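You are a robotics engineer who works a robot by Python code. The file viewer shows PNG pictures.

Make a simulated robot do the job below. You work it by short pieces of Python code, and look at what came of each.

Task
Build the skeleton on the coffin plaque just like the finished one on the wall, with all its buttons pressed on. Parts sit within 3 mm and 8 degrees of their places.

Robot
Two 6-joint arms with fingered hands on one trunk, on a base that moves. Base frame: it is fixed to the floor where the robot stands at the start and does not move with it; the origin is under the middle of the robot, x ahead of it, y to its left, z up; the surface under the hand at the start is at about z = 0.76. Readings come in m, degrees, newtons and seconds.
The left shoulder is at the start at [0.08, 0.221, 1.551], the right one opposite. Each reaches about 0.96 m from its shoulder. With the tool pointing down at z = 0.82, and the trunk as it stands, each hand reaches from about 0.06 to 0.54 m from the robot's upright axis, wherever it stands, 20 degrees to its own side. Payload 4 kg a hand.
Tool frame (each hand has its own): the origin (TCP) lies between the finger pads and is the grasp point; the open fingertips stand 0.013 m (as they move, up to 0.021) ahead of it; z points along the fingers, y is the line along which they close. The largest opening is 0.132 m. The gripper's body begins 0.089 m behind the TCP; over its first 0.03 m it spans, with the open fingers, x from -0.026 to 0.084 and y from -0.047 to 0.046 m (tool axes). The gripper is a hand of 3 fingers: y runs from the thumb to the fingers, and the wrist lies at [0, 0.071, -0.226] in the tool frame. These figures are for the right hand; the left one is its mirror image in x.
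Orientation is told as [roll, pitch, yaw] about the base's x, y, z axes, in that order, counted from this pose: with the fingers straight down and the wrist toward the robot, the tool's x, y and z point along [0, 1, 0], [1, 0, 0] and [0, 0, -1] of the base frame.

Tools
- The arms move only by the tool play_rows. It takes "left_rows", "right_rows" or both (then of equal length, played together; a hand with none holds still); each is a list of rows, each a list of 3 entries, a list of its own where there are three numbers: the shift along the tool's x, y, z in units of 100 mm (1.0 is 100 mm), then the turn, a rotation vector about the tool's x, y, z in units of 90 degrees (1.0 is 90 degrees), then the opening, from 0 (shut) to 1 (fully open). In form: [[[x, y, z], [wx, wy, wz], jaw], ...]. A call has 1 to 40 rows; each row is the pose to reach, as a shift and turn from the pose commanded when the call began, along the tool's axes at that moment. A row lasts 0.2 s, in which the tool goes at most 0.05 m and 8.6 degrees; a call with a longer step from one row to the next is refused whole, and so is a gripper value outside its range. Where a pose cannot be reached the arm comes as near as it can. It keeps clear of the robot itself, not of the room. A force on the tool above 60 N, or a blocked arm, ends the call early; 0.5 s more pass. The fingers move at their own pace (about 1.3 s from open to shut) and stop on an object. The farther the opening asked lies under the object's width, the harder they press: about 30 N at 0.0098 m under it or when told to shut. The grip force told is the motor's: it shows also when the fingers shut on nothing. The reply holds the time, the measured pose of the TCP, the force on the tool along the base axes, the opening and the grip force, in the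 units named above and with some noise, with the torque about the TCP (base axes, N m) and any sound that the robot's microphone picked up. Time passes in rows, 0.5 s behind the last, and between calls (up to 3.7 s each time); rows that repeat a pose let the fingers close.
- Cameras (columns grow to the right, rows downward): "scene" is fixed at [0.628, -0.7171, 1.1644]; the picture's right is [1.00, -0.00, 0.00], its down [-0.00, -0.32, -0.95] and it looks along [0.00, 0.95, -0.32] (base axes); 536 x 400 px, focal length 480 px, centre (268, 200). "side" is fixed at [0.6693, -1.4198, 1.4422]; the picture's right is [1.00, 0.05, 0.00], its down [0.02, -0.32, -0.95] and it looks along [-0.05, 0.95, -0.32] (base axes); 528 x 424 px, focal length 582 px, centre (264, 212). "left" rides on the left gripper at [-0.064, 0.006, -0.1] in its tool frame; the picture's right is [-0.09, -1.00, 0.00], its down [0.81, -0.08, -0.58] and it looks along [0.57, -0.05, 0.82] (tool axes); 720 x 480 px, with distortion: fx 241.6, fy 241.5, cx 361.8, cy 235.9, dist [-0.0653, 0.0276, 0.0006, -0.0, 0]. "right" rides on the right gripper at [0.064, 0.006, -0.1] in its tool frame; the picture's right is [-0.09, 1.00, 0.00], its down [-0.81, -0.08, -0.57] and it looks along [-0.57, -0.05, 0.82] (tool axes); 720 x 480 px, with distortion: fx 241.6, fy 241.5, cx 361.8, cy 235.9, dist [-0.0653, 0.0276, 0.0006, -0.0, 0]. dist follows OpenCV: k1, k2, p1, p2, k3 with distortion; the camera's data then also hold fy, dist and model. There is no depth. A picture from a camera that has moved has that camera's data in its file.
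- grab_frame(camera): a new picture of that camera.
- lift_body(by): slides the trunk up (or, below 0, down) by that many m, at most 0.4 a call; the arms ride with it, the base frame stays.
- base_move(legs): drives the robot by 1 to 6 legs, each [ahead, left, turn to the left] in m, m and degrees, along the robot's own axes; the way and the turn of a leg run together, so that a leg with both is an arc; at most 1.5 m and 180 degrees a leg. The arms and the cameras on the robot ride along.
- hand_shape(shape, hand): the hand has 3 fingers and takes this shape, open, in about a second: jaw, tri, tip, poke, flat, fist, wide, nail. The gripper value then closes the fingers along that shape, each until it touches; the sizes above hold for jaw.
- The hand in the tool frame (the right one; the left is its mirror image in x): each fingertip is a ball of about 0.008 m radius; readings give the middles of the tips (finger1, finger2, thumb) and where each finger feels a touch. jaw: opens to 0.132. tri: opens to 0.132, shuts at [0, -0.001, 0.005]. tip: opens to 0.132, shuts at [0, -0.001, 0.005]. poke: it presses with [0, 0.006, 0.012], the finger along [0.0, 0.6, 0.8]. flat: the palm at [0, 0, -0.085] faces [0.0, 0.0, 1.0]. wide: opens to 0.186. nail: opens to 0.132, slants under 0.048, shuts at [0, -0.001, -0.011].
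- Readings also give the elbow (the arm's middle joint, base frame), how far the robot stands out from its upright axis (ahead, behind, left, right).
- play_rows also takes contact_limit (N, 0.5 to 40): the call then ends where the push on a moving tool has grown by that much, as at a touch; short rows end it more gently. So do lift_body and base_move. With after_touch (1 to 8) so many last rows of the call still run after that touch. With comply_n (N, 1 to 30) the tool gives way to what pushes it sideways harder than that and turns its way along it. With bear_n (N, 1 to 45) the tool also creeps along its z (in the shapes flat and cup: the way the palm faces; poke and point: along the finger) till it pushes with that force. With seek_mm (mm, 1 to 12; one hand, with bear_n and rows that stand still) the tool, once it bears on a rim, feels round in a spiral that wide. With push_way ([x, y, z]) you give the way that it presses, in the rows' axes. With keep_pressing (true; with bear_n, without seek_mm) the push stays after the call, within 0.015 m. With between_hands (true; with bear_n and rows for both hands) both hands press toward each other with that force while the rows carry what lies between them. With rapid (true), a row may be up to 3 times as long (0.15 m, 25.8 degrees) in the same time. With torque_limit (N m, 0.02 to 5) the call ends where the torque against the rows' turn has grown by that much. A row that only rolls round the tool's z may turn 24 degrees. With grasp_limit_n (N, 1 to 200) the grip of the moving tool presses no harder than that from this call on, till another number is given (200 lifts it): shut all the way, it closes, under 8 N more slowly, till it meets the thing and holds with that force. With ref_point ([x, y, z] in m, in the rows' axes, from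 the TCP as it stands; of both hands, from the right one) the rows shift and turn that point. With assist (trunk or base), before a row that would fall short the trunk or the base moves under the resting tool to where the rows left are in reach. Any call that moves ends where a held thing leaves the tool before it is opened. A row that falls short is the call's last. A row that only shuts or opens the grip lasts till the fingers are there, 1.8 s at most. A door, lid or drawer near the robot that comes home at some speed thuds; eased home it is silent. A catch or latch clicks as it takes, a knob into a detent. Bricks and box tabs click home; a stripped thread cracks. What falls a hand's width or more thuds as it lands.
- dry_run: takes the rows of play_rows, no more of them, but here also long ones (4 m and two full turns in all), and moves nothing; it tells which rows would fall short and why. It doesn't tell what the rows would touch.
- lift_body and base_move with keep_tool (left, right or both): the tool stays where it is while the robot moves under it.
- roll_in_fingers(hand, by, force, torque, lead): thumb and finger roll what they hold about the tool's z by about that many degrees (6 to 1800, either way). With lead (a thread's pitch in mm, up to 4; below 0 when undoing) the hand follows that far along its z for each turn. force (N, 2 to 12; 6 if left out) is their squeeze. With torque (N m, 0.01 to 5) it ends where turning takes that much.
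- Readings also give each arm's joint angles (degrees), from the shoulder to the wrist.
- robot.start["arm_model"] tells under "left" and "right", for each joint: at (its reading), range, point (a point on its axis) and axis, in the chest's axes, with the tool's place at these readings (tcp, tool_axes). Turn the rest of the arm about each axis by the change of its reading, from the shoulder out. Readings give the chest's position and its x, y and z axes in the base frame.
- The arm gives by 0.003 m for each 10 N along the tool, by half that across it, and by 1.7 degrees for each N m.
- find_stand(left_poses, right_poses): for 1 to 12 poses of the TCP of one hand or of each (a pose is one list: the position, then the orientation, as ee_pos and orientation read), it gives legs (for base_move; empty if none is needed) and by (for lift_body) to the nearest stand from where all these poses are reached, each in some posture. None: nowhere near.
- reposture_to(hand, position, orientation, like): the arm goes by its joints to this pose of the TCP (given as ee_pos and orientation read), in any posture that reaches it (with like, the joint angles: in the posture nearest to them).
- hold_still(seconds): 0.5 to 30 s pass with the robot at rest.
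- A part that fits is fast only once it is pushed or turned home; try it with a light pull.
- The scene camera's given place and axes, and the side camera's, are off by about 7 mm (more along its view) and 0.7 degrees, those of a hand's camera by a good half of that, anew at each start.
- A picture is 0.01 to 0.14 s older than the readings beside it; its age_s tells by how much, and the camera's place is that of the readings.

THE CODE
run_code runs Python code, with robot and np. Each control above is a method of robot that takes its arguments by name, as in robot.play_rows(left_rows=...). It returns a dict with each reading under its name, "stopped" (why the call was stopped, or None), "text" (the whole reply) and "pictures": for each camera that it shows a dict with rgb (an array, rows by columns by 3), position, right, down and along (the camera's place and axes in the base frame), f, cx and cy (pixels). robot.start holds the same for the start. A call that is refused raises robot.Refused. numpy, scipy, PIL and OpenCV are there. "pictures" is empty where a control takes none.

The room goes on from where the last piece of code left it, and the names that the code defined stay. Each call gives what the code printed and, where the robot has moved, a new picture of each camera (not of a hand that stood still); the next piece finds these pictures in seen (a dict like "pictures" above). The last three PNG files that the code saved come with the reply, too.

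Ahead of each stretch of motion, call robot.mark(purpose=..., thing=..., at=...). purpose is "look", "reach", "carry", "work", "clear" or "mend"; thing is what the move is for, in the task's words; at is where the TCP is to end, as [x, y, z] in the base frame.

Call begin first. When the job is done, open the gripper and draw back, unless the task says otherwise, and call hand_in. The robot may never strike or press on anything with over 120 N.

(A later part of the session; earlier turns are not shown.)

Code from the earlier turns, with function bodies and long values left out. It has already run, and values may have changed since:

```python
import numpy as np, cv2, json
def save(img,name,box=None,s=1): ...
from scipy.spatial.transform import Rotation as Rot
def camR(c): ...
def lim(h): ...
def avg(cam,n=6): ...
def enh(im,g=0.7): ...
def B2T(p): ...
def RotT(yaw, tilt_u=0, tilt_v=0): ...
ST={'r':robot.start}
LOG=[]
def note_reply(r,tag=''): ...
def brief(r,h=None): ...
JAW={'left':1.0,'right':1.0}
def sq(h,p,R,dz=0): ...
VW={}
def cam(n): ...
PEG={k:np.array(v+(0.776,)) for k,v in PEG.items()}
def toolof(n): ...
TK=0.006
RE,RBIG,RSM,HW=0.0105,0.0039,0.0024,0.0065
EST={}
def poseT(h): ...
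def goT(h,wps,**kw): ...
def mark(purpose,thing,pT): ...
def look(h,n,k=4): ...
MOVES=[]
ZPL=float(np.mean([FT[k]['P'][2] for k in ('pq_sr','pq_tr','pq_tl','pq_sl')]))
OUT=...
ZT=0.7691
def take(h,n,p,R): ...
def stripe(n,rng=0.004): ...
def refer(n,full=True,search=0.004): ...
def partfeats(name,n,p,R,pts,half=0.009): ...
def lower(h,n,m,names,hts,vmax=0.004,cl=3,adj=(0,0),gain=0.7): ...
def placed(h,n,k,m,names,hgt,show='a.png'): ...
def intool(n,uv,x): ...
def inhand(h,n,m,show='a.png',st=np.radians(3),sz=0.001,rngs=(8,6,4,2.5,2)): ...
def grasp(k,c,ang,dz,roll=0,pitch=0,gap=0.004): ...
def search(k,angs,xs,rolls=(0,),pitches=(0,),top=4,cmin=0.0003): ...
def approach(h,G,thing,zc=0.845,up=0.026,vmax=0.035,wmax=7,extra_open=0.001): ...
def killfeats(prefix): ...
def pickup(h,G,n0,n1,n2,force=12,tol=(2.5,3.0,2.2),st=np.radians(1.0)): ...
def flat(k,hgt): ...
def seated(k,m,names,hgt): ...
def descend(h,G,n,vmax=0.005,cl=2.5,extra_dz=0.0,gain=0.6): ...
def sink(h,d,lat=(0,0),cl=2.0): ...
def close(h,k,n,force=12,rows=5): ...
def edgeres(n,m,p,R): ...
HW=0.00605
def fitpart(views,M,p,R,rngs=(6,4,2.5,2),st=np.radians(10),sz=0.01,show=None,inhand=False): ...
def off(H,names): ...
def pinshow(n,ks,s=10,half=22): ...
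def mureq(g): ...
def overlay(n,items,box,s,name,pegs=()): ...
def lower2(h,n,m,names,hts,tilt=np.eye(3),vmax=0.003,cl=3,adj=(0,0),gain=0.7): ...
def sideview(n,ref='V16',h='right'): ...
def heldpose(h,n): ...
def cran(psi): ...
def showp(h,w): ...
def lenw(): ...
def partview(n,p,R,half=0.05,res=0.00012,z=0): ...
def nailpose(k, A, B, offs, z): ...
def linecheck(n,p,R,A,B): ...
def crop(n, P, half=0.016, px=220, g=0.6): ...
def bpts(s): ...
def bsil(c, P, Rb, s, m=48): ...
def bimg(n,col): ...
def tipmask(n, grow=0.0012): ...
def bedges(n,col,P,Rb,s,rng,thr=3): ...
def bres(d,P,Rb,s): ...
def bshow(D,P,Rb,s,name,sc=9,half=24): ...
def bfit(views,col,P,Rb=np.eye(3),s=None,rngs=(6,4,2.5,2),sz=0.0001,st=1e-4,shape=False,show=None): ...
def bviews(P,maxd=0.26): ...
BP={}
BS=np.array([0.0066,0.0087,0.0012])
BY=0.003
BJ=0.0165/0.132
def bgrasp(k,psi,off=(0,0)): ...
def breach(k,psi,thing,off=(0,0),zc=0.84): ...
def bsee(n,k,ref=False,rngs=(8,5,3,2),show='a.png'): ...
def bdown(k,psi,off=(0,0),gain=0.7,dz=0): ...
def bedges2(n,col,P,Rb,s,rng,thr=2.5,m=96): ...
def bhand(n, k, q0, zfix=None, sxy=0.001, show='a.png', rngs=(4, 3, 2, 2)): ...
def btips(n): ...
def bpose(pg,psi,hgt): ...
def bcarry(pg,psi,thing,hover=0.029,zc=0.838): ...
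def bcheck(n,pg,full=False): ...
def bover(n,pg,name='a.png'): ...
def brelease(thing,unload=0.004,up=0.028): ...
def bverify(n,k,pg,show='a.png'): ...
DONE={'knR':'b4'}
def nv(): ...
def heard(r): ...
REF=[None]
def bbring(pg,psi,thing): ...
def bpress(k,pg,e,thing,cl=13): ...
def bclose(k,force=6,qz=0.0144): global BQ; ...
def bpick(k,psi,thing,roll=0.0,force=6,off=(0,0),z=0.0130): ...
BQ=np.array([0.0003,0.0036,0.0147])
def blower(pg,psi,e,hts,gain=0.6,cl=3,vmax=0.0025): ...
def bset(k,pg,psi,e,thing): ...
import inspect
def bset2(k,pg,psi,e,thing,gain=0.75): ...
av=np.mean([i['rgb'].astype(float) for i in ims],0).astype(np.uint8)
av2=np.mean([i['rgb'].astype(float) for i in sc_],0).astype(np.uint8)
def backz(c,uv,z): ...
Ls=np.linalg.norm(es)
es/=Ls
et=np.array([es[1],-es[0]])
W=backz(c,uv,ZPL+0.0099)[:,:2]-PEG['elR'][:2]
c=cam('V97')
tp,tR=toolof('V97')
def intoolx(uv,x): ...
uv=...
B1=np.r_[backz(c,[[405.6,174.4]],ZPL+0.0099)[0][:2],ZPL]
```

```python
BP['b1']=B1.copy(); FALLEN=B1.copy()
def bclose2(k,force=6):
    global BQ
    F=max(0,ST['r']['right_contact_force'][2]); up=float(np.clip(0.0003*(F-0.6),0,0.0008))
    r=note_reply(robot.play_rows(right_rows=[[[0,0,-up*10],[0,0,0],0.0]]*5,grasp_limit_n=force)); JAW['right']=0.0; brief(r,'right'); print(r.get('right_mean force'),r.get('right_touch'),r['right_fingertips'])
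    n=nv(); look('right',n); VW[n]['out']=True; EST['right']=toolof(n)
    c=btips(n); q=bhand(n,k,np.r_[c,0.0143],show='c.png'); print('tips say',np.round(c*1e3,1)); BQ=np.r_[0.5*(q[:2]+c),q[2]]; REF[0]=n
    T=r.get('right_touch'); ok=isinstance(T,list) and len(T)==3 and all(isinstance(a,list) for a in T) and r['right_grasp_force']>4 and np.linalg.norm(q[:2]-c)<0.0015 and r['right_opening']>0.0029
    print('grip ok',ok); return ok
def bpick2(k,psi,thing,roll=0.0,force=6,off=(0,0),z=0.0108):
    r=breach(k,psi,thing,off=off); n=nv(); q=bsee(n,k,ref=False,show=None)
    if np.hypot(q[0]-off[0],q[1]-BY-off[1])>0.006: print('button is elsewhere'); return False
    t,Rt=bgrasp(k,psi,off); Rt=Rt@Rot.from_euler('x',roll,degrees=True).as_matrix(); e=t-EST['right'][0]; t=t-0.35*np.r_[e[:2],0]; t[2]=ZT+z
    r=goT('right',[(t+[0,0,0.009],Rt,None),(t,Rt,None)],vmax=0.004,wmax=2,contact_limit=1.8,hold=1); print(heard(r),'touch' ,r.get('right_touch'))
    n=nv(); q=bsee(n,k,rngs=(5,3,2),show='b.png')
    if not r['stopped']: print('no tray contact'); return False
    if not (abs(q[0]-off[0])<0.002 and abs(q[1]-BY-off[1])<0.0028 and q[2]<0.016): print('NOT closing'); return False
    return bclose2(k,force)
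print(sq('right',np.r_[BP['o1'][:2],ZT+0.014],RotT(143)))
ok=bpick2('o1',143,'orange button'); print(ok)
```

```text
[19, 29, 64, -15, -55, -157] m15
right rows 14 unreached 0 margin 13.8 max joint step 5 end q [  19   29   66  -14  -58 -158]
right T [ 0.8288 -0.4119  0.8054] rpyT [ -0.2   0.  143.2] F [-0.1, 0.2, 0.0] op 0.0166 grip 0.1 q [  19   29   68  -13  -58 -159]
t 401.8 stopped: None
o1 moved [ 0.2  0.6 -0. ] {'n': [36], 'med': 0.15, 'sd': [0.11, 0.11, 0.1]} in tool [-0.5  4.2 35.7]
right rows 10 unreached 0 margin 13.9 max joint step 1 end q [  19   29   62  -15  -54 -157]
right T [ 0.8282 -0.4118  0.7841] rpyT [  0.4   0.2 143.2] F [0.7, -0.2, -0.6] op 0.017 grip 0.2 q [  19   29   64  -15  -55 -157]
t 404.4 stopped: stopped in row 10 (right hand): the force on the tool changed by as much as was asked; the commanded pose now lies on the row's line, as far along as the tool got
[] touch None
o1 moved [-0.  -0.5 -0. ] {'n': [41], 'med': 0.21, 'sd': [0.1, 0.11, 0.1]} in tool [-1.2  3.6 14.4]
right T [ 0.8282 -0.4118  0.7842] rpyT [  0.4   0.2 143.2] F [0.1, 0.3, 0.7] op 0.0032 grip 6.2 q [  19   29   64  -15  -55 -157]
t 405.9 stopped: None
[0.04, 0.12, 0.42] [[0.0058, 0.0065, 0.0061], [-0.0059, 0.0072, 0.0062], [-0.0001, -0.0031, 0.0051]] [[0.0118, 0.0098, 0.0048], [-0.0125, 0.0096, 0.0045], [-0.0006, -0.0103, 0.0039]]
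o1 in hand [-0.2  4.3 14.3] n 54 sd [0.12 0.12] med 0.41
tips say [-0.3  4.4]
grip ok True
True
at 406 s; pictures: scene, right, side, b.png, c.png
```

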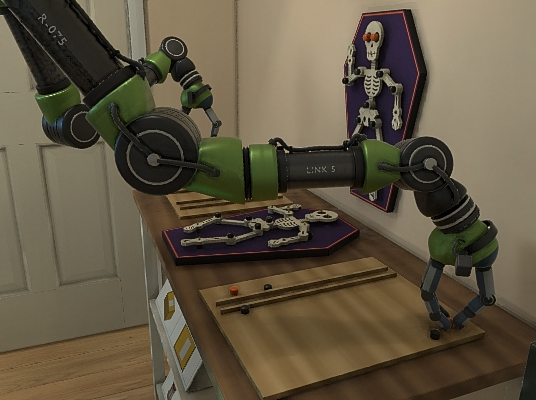

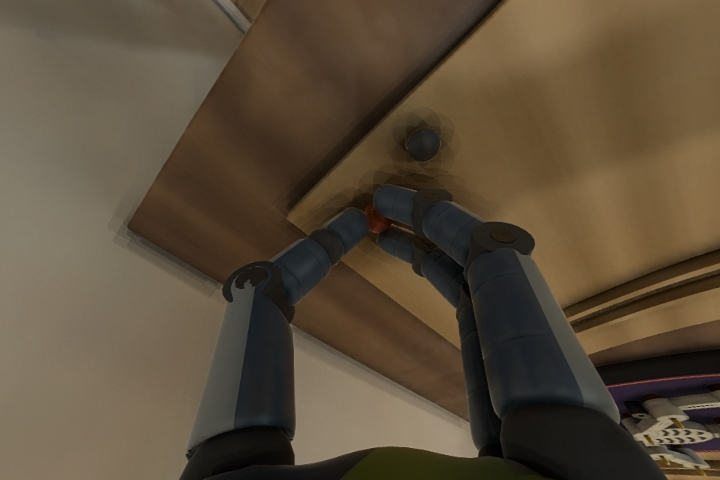

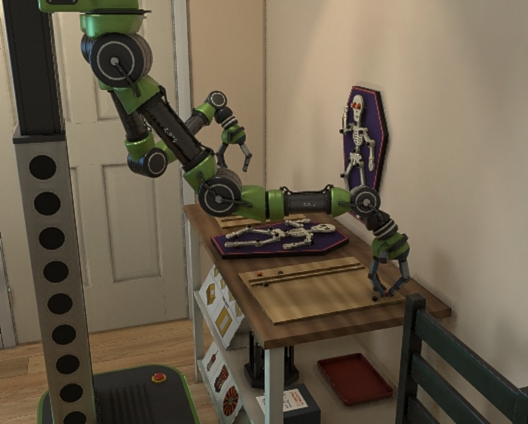

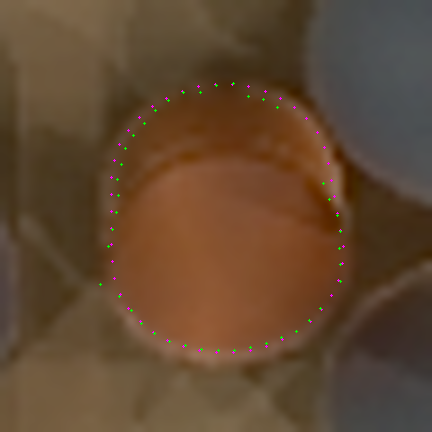

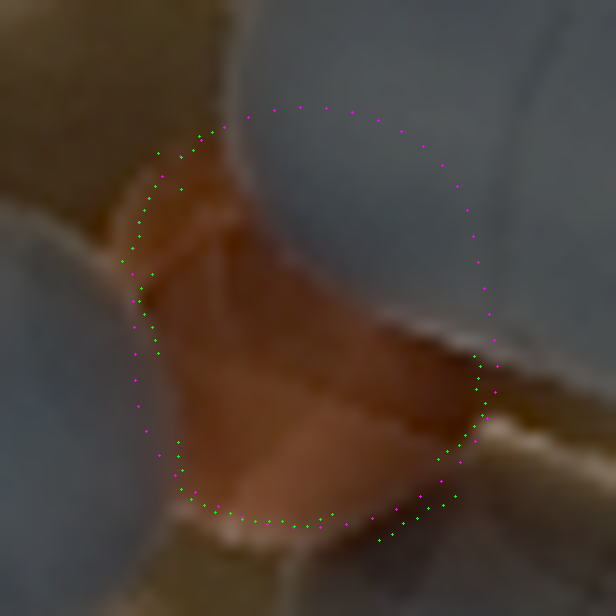

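```python
ns=['V67','V73','V80','V88','V96',REF[0],'V68','V74','V81','V89']
T_=[]
for n in ns:
    im=cv2.resize(enh(VW[n]['c']['rgb'][180:250,345:405],0.45),None,fx=5,fy=5,interpolation=cv2.INTER_CUBIC); cv2.putText(im,n,(5,20),0,0.7,(255,255,0),2)
    for x in range(0,300,50): im[::4,x]=(0,255,255)
    for y in range(0,350,50): im[y,::4]=(0,255,255)
    T_.append(im)
save(np.vstack([np.hstack(T_[:5]),np.hstack(T_[5:])]),'a.png')
# shifts of finger and thumb patches against V88
def shiftof(a,b,box):
    x0,y0,x1,y1=box; A=cv2.cvtColor(VW[a]['c']['rgb'],cv2.COLOR_RGB2GRAY).astype(np.float32); B=cv2.cvtColor(VW[b]['c']['rgb'],cv2.COLOR_RGB2GRAY).astype(np.float32)
    f=lambda I:cv2.resize(cv2.GaussianBlur(I,(0,0),0.7)-cv2.GaussianBlur(I,(0,0),3),None,fx=4,fy=4,interpolation=cv2.INTER_CUBIC)
    A=f(A);B=f(B); t=A[y0*4:y1*4,x0*4:x1*4]; s=B[(y0-6)*4:(y1+6)*4,(x0-6)*4:(x1+6)*4]; m=cv2.matchTemplate(s,t,cv2.TM_CCOEFF_NORMED); _,v,_,l=cv2.minMaxLoc(m); return np.round(np.array(l)/4-6,2).tolist(),round(v,2)
for n in ns: print(n,'thumb',shiftof('V88',n,(225,255,345,310)),'f1',shiftof('V88',n,(400,188,535,260)))
```

```text
V67 thumb ([-1.5, 0.25], 0.8) f1 ([0.75, 0.0], 0.97)
V73 thumb ([4.5, -1.0], 0.85) f1 ([2.25, 0.0], 0.85)
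V80 thumb ([-0.25, 0.25], 0.85) f1 ([4.0, 0.25], 0.87)
V88 thumb ([0.0, 0.0], 1.0) f1 ([0.0, 0.0], 1.0)
V96 thumb ([2.75, -0.75], 0.84) f1 ([-2.25, -0.25], 0.81)
V100 thumb ([2.0, -0.5], 0.83) f1 ([0.5, -0.25], 0.91)
V68 thumb ([-2.5, 0.75], 0.65) f1 ([1.25, 0.0], 0.82)
V74 thumb ([4.75, -1.5], 0.36) f1 ([1.75, 0.0], 0.44)
V81 thumb ([1.75, -0.5], 0.36) f1 ([3.75, 0.5], 0.61)
V89 thumb ([0.0, -0.25], 0.5) f1 ([-0.25, 0.25], 0.47)
at 406 s; pictures: a.png
```

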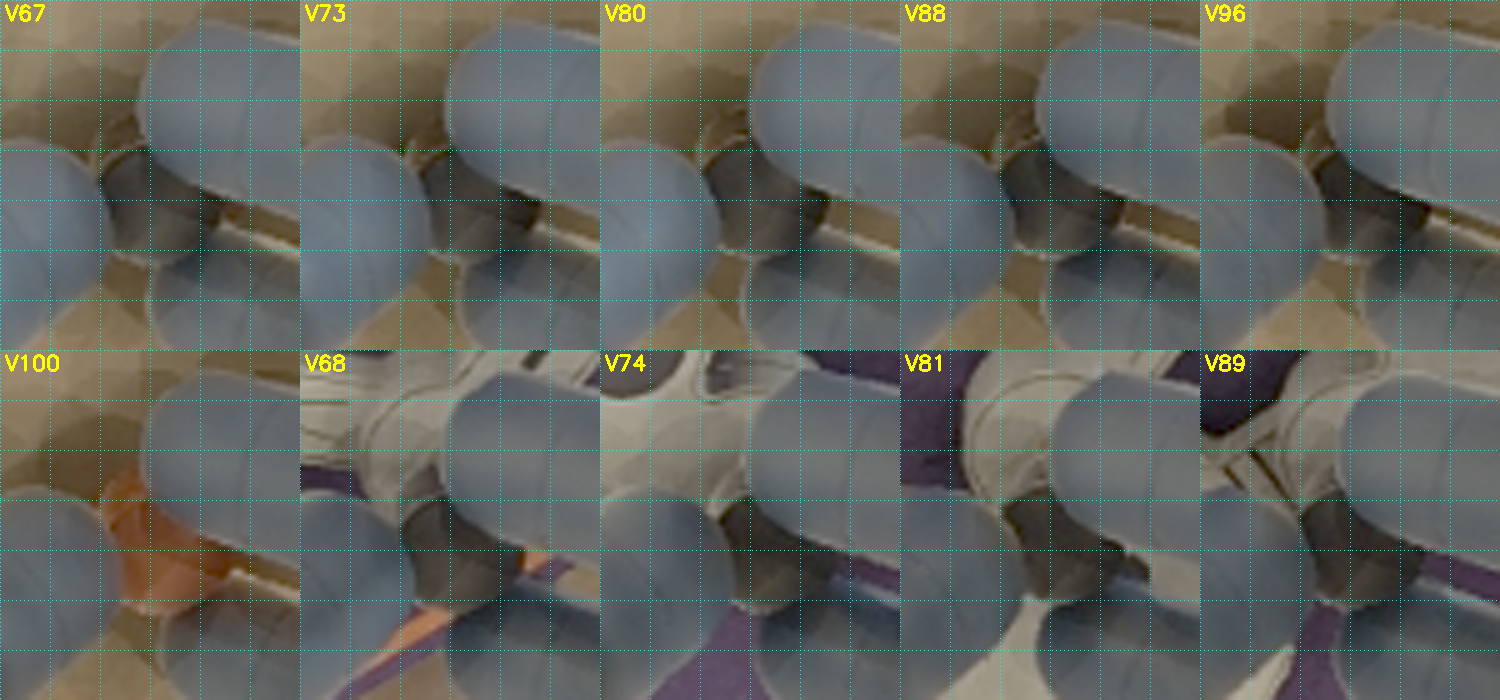

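```python
e=bbring('eyeR',150,'orange button')
```

```text
right rows 19 unreached 0 margin 13.8 max joint step 5 end q [ -23   37   56  -33  -70 -122]
right T [0.8533 0.0072 0.8199] rpyT [ -0.2   0.  150.2] F [0.1, 0.3, 0.0] op 0.0032 grip 6.4 q [ -23   36   58  -33  -70 -122]
t 410.6 stopped: None
[] [[0.0059, 0.0053, 0.0066], [-0.0061, 0.0072, 0.006], [-0.0001, -0.0023, 0.0069]]
  V101 6 pts rms 0.29 worst ribp1 0.4; 9 line pts rms 0.21 e [-0.02 -0.09  0.02] [-0.5 -0.4  0.6]
button bottom minus peg [ 0.5  0.3 27.2] tips say [-0.   4.5]
at 411 s; pictures: scene, right, side, a.png
```

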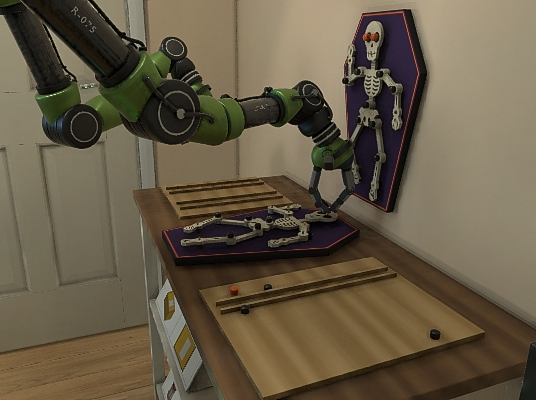

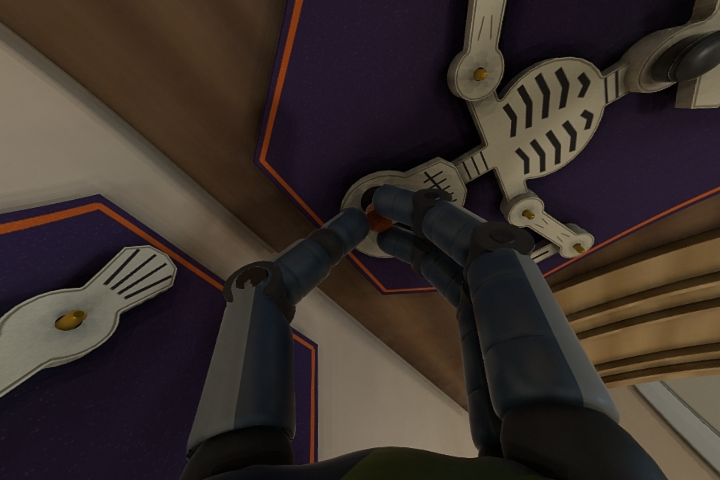

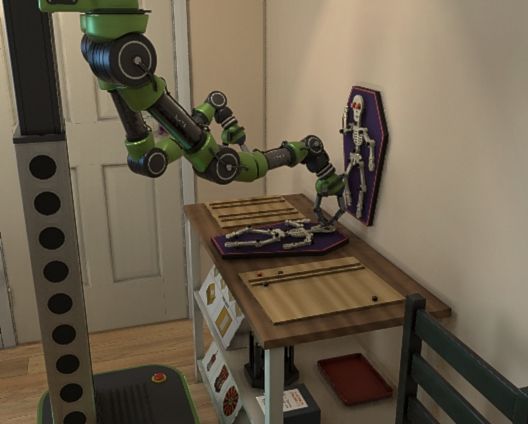

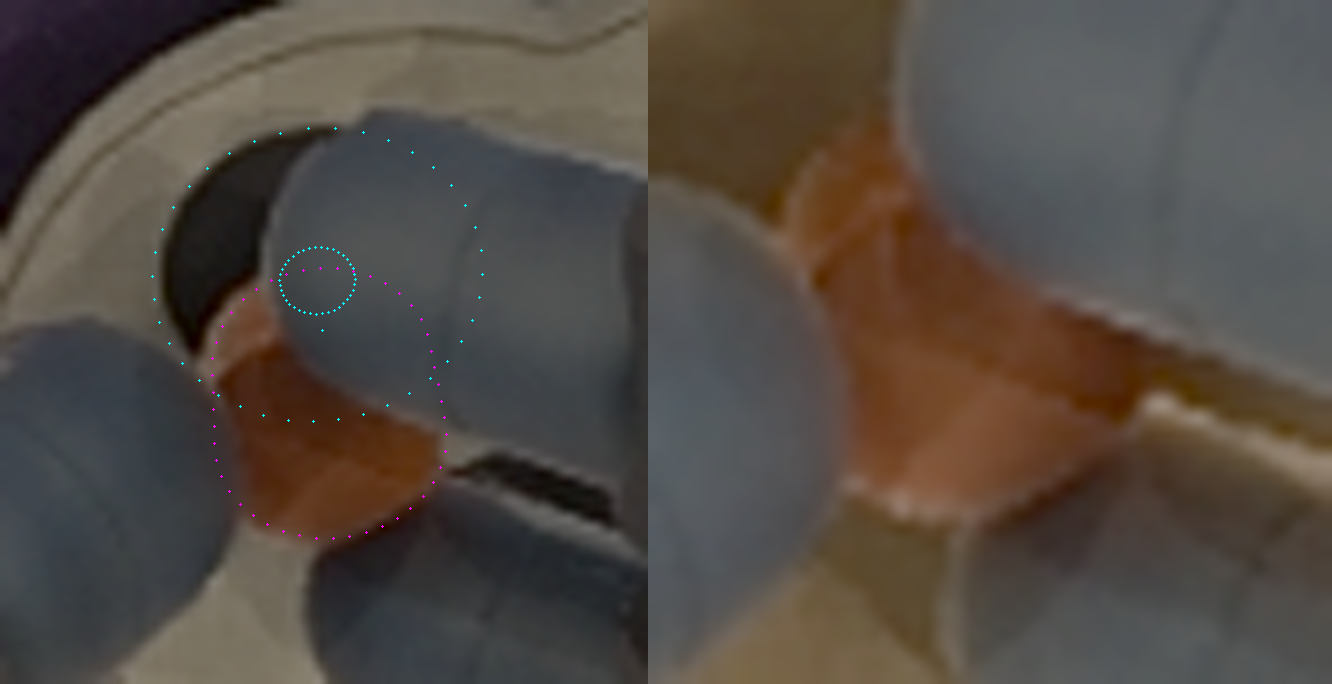

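```python
ok=bset2('o1','eyeR',150,e,'orange button',gain=0.6); print(ok,DONE)
```

```text
right rows 7 unreached 0 margin 45.5 max joint step 1 end q [ -23   36   55  -34  -68 -121]
right T [0.8532 0.0063 0.8123] rpyT [ -0.2   0.  150.2] F [0.2, -0.4, 1.0] op 0.0031 grip 5.2 q [ -23   36   57  -33  -69 -122]
t 412.2 stopped: None
[] [[0.0059, 0.0065, 0.0079], [-0.0057, 0.0072, 0.0061], [-0.0002, -0.0033, 0.0073]]
  V102 6 pts rms 0.27 worst ribp1 0.4; 10 line pts rms 0.21 e [-0.05 -0.04  0.04] [ 0.1 -0.1  1. ]
button bottom minus peg [-0.4 -0.6 18.8] tips say [-0.4  5.5]
right rows 10 unreached 0 margin 46.6 max joint step 1 end q [ -23   36   54  -34  -67 -120]
right T [0.854  0.0058 0.8087] rpyT [ -0.4   0.2 150.2] F [-1.2, 0.0, 10.2] op 0.0042 grip 6.1 q [ -22   36   56  -33  -68 -121]
t 414.4 stopped: None
['heard: snap'] [-0.33, -0.81, 10.26] [[0.0074, 0.0071, 0.0071], [-0.0077, 0.007, 0.0062], [0.0001, -0.0022, 0.005]]
right T [0.8528 0.0055 0.835 ] rpyT [ -0.2   0.1 150.1] F [-0.7, 0.6, 0.3] op 0.0164 grip 0.0 q [ -23   36   61  -32  -72 -124]
t 416.6 stopped: None
[]
  V103 6 pts rms 0.24 worst ribp1 0.3; 12 line pts rms 0.18 e [-0.07 -0.02  0.01] [-0.3  0.7  0.4]
eyeR button (height fixed) minus peg [ 0.8 -1.2 17.4] {'n': [39], 'med': 0.28, 'sd': [0.13, 0.13, 0.1]}
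True {'knR': 'b4', 'knL': 'b7', 'hipL': 'b9', 'hipR': 'b8', 'waist': 'b3', 'eyeR': 'o1'}
at 417 s; pictures: scene, right, side, b.png, a.png
```

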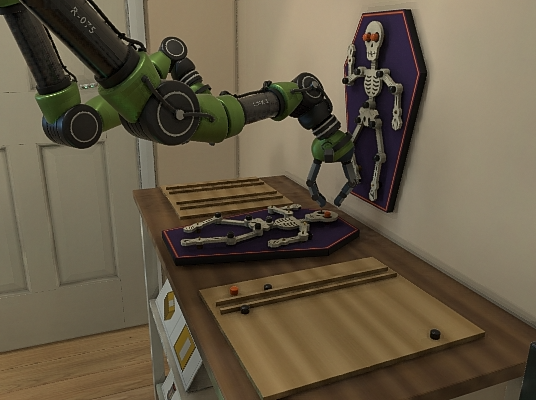

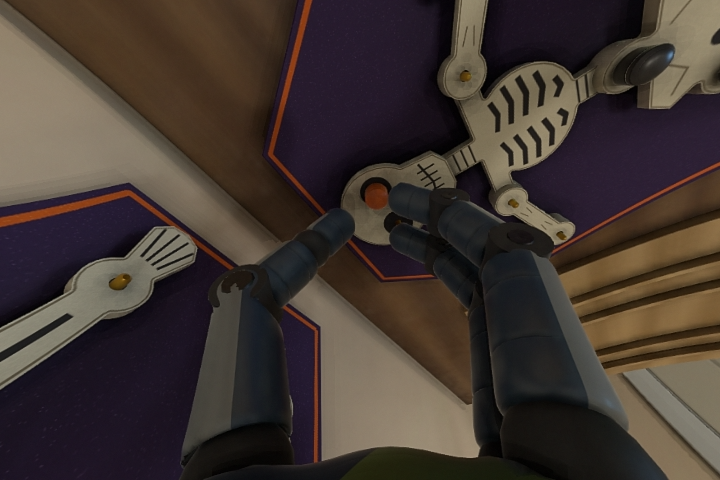

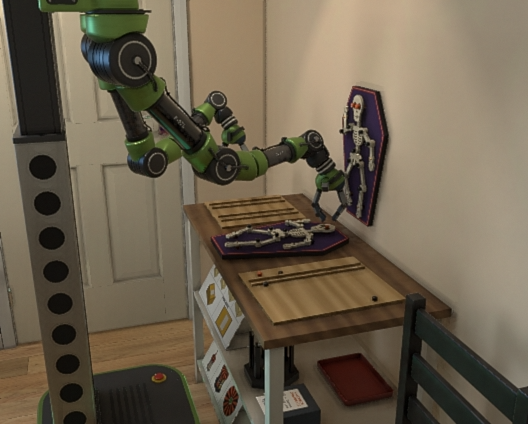

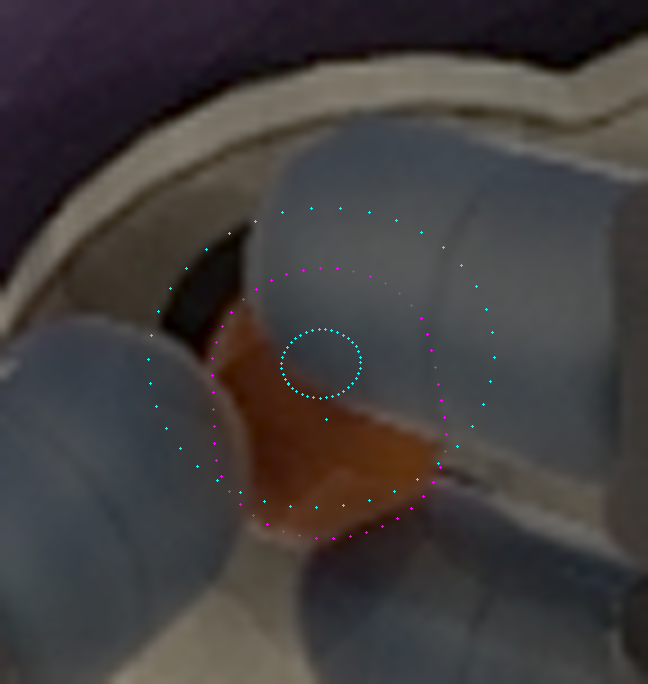

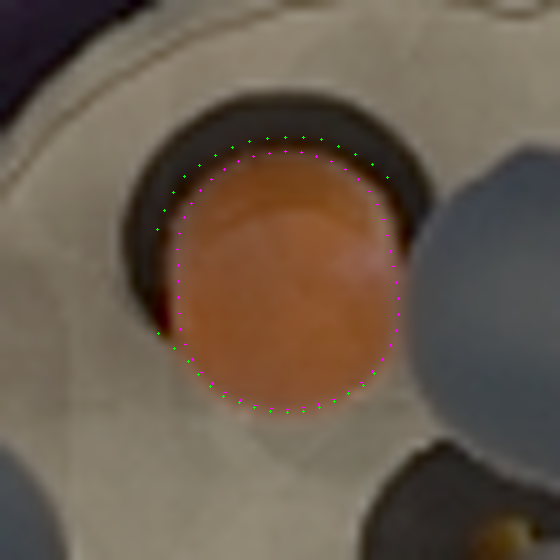

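```python
def gapcheck(n):
    a=shiftof('V88',n,(225,255,345,310)); b=shiftof('V88',n,(400,188,535,260))
    T_=[]
    for m in ['V67','V88','V96',n]:
        im=cv2.resize(enh(VW[m]['c']['rgb'][180:250,345:405],0.45),None,fx=5,fy=5,interpolation=cv2.INTER_CUBIC); cv2.putText(im,m,(5,20),0,0.7,(255,255,0),2)
        for x in range(0,300,50): im[::4,x]=(0,255,255)
        T_.append(im)
    save(np.hstack(T_),'a.png'); print('thumb',a,'f1',b,'gap',b[0][0]-a[0][0])
ok=bpick2('o2',155,'orange button'); print(ok)
if JAW['right']==0: gapcheck(REF[0])
```

```text
right rows 14 unreached 0 margin 21.6 max joint step 10 end q [  -4  -18  124  -19  -70 -150]
right T [ 0.5615 -0.206   0.8038] rpyT [  0.4   0.  155. ] F [0.9, 0.5, -0.4] op 0.0174 grip 0.1 q [  -3  -19  124  -19  -70 -151]
t 420.1 stopped: None
o2 moved [-1.2 -0.8 -0. ] {'n': [40], 'med': 0.25, 'sd': [0.11, 0.13, 0.1]} in tool [-1.3  2.5 35.5]
right rows 10 unreached 0 margin 21.5 max joint step 1 end q [  -3  -19  120  -20  -66 -149]
right T [ 0.5624 -0.2028  0.7831] rpyT [ -0.1  -0.1 155. ] F [0.5, 0.1, 1.8] op 0.0175 grip 0.0 q [  -4  -19  121  -20  -67 -149]
t 422.5 stopped: stopped in row 10 (right hand): the force on the tool changed by as much as was asked; the commanded pose now lies on the row's line, as far along as the tool got
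[] touch [[0.0118, 0.015, 0.0134], [-0.0103, 0.0155, 0.0136], None]
o2 moved [ 1.7  0.4 -0. ] {'n': [43], 'med': 0.22, 'sd': [0.1, 0.12, 0.1]} in tool [ 0.7  1.5 14.1]
right T [ 0.5627 -0.2042  0.7839] rpyT [ -0.1   0.  155.1] F [-0.2, 0.2, 0.9] op 0.0033 grip 4.2 q [  -3  -19  121  -19  -67 -149]
t 424.4 stopped: None
[0.27, -0.24, -0.03] [[0.006, 0.0058, 0.006], [-0.0079, 0.0051, 0.0064], [0.0001, -0.0038, 0.0062]] [[0.0123, 0.0089, 0.0045], [-0.0117, 0.0083, 0.0044], [0.0, -0.0107, 0.0035]]
o2 in hand [ 0.1  3.6 14.3] n 57 sd [0.11 0.11] med 0.36
tips say [0.4 3.8]
grip ok True
True
thumb ([-0.5, 0.25], 0.75) f1 ([-1.5, 0.0], 0.83) gap -1.0
at 424 s; pictures: scene, right, side, b.png, c.png, a.png
```

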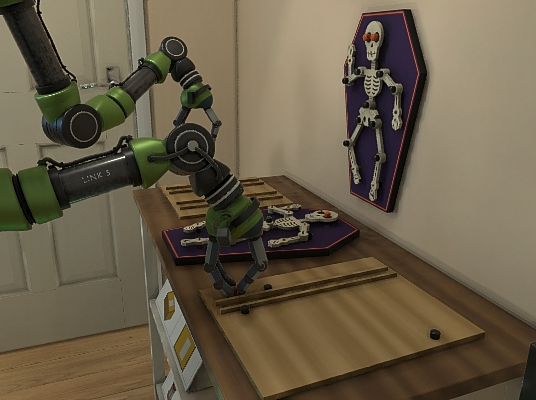

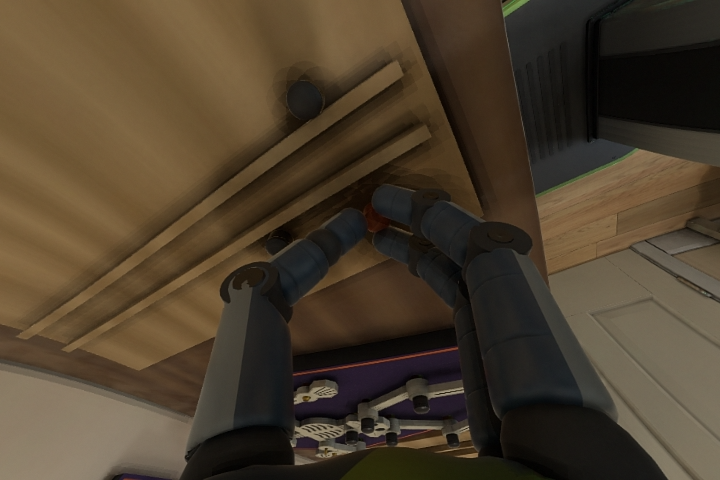

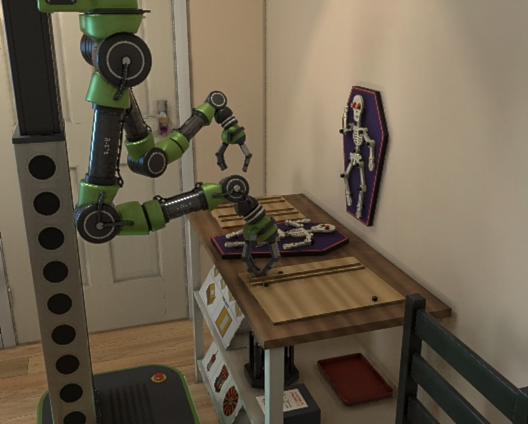

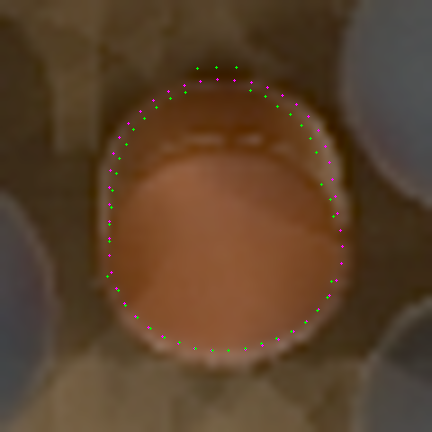

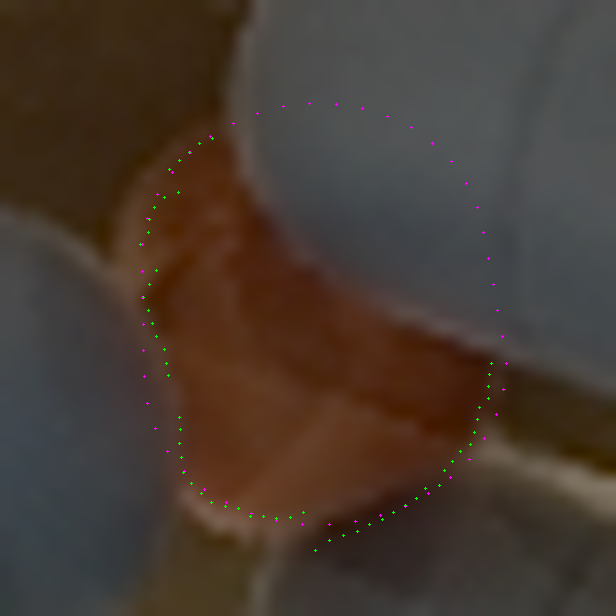

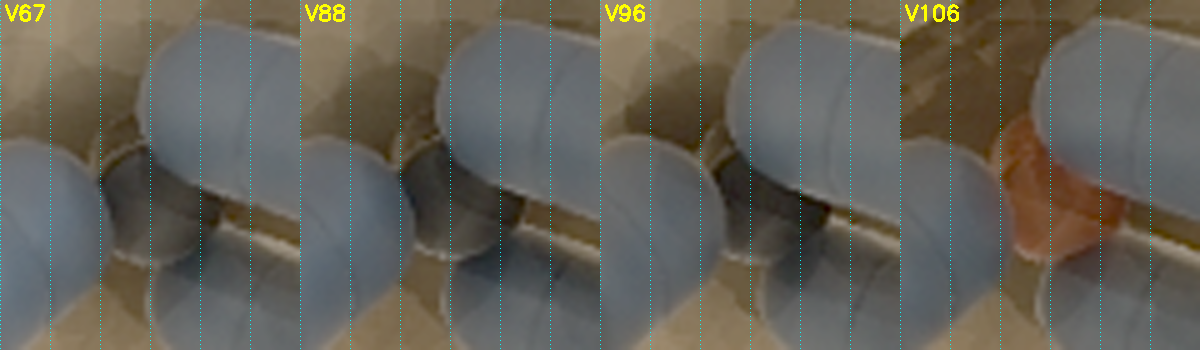

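```python
e=bbring('eyeL',147,'orange button')
```

```text
right rows 17 unreached 0 margin 21.1 max joint step 10 end q [ -25   41   49  -36  -71 -115]
right T [0.855  0.0371 0.8208] rpyT [ -0.1   0.  147. ] F [-0.2, -0.1, -0.3] op 0.0 grip 5.9 q [ -26   40   52  -36  -71 -116]
t 428.2 stopped: stopped in row 17 (right hand): the held thing left the tool; the commanded pose is now the measured one
[] None
  V107 2 pts rms 0.05 worst pq_sl 0.1; 10 line pts rms 0.04 e [-0.    0.03  0.03] [ 0.4 -0.1  0.1]
button bottom minus peg [ 1.2  2.2 28.3] tips say [-0.8  8.7]
at 428 s; pictures: scene, right, side, a.png
```

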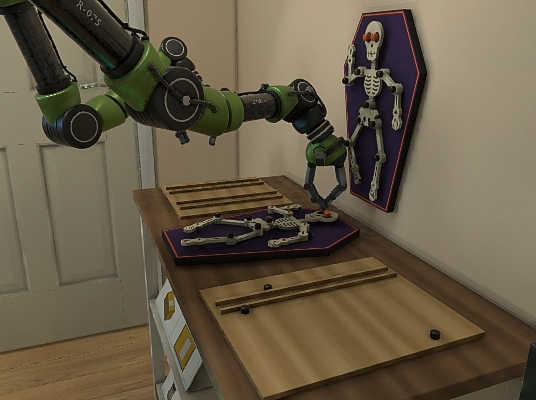

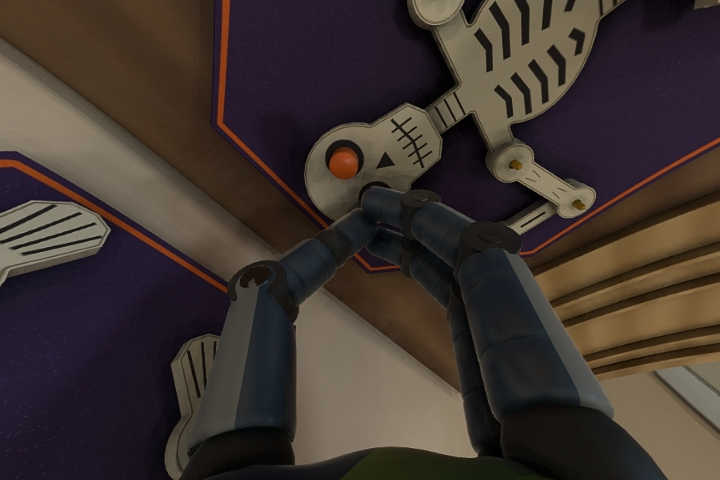

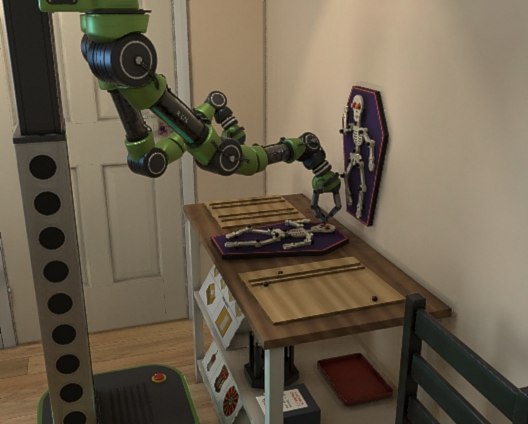

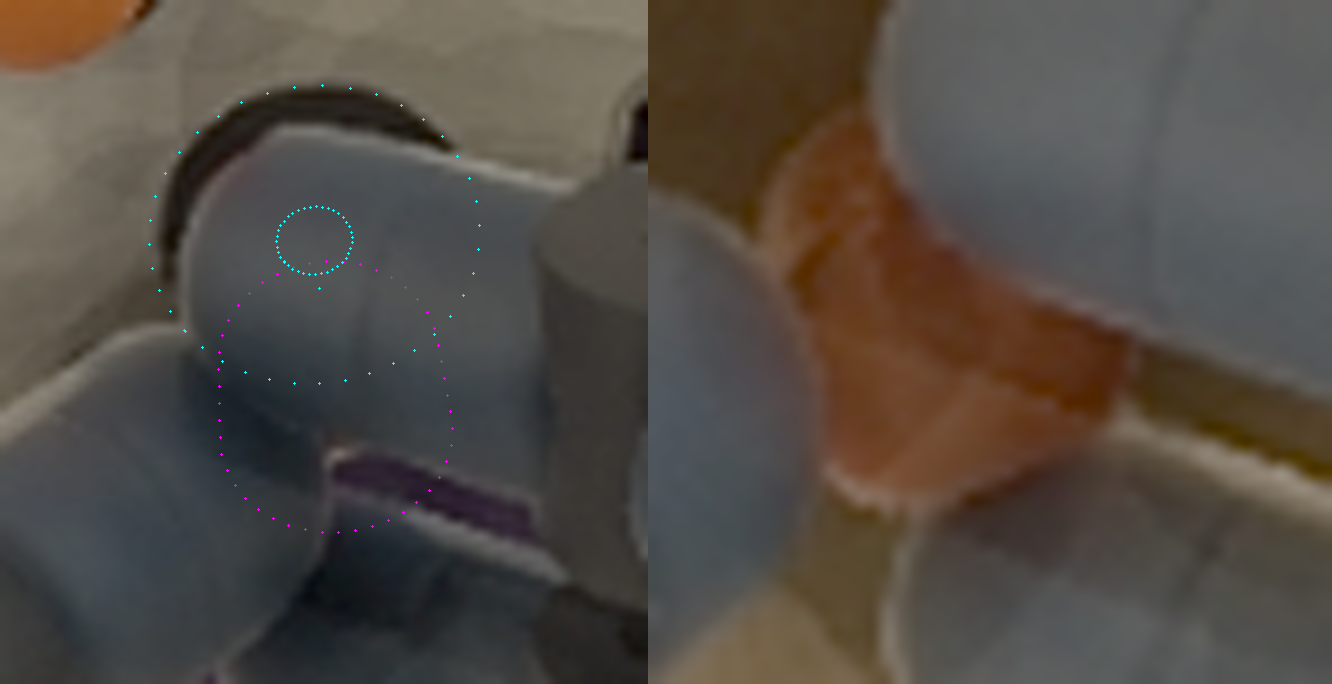

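```python
print(ST['r']['text'][-400:])
a2,_=avg('scene',10); a3,_=avg('side',10); a1,_=avg('right',6)
save(cv2.resize(enh(a2['rgb'][190:240,295:360],0.7),None,fx=16,fy=16,interpolation=cv2.INTER_CUBIC),'a.png')
save(cv2.resize(enh(a3['rgb'][205:245,300:350],0.7),None,fx=18,fy=18,interpolation=cv2.INTER_CUBIC),'b.png')
al,_=avg('left',6)
save(enh(al['rgb'],0.7),'c.png')
```

```text
ut the tool's z of: [30.0, -40.0]
trunk travel left (down, up): [-0.596, 0.244]
robot x, y, heading: [0.1415, 0.0845, 20.4]
stands out: [0.746, 0.29, 0.498, 0.315]
chest position: [0.1443, 0.0873, 1.3432]
chest axes: [[0.9359, 0.3523, -0.0029], [-0.3524, 0.9359, -0.0012], [0.0023, 0.0021, 1.0]]
stopped in row 17 (right hand): the held thing left the tool; the commanded pose is now the measured one
at 428 s; pictures: a.png, b.png, c.png
```

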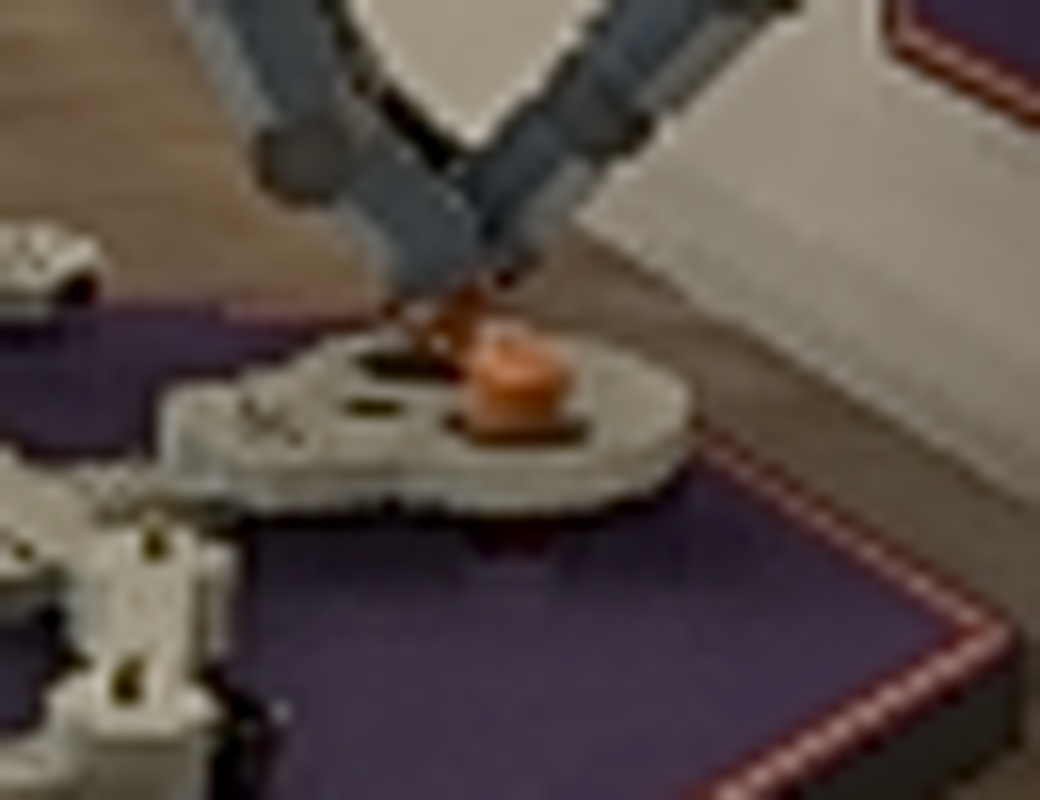

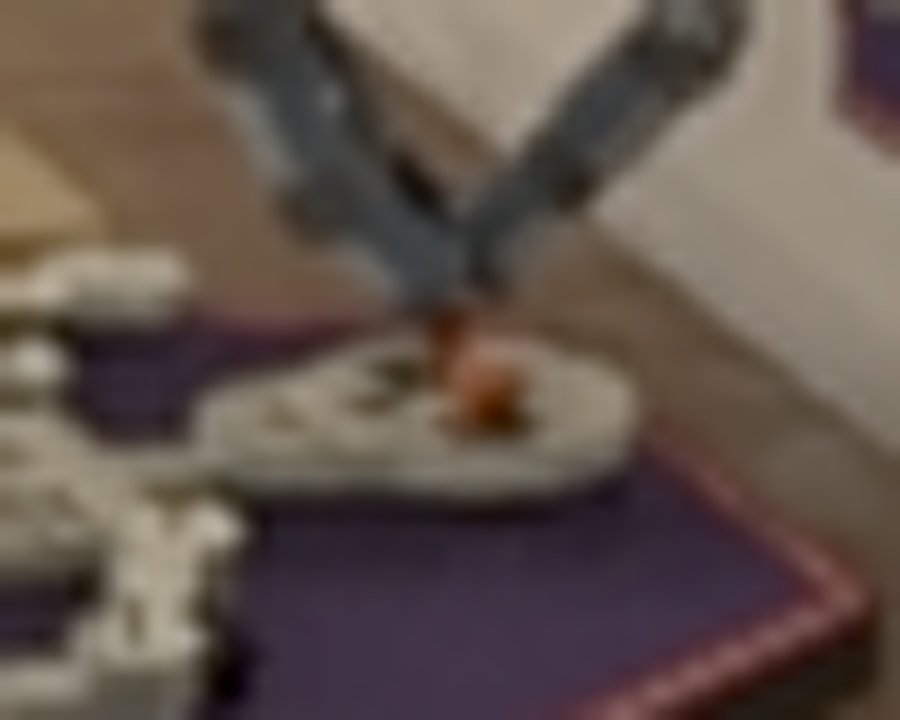

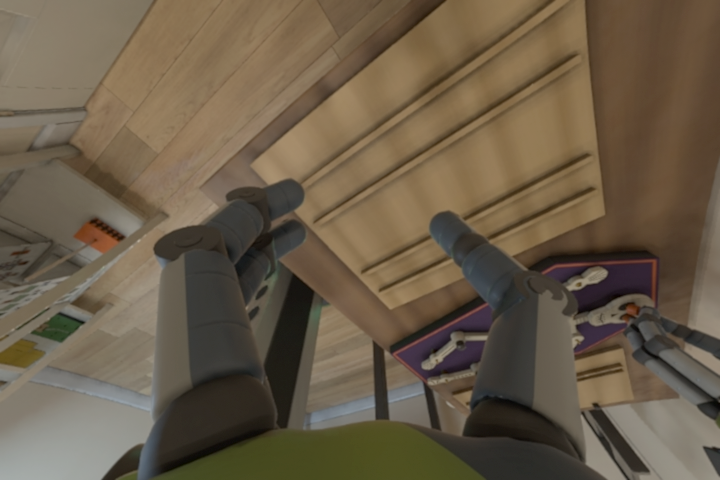

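```python
mark('mend','orange button',EST['right'][0]+[0,0,0.008])
z=lambda a:[0,0,-a*10]
rows=[[z(0.002),[0,0,0],0.0],[z(0.005),[0,0,0],0.0],[z(0.007),[0,0,0],BJ+0.02],[z(0.008),[0,0,0],BJ+0.02],[z(0.008),[0,0,0],BJ+0.02]]
r=note_reply(robot.play_rows(right_rows=rows)); JAW['right']=BJ+0.02; EST['right']=poseT('right'); brief(r,'right'); print(heard(r))
n=nv(); look('right',n,8); refer(n,full=False); EST['right']=toolof(n)
c=cam(n); im=cv2.resize(enh(c['rgb'][175:245,340:410],0.6),None,fx=12,fy=12,interpolation=cv2.INTER_CUBIC)
q,N=bsil(c,np.r_[PEG['eyeL'][:2],ZPL+0.0174],np.eye(3),BS)
for a in q: cv2.circle(im,tuple(np.round((a-[340,175]+0.5)*12-0.5).astype(int)),1,(255,0,255),-1)
save(im,'c.png')
a2,_=avg('scene',10); a3,_=avg('side',10)
save(cv2.resize(enh(a2['rgb'][190:240,295:360],0.7),None,fx=16,fy=16,interpolation=cv2.INTER_CUBIC),'a.png')
al,_=avg('left',8); save(cv2.resize(enh(al['rgb'][285:335,600:665],0.7),None,fx=14,fy=14,interpolation=cv2.INTER_CUBIC),'b.png')
```

```text
right T [0.8536 0.0376 0.829 ] rpyT [ -0.1   0.  147. ] F [-0.8, -0.8, 0.5] op 0.0185 grip 0.0 q [ -26   39   53  -35  -73 -116]
t 430.1 stopped: None
[]
  V108 4 pts rms 0.15 worst pq_tr 0.2; 9 line pts rms 0.10 e [-0.06 -0.01 -0.  ] [-0.4  0.6  0. ]
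at 430 s; pictures: scene, right, side, c.png, a.png, b.png
```

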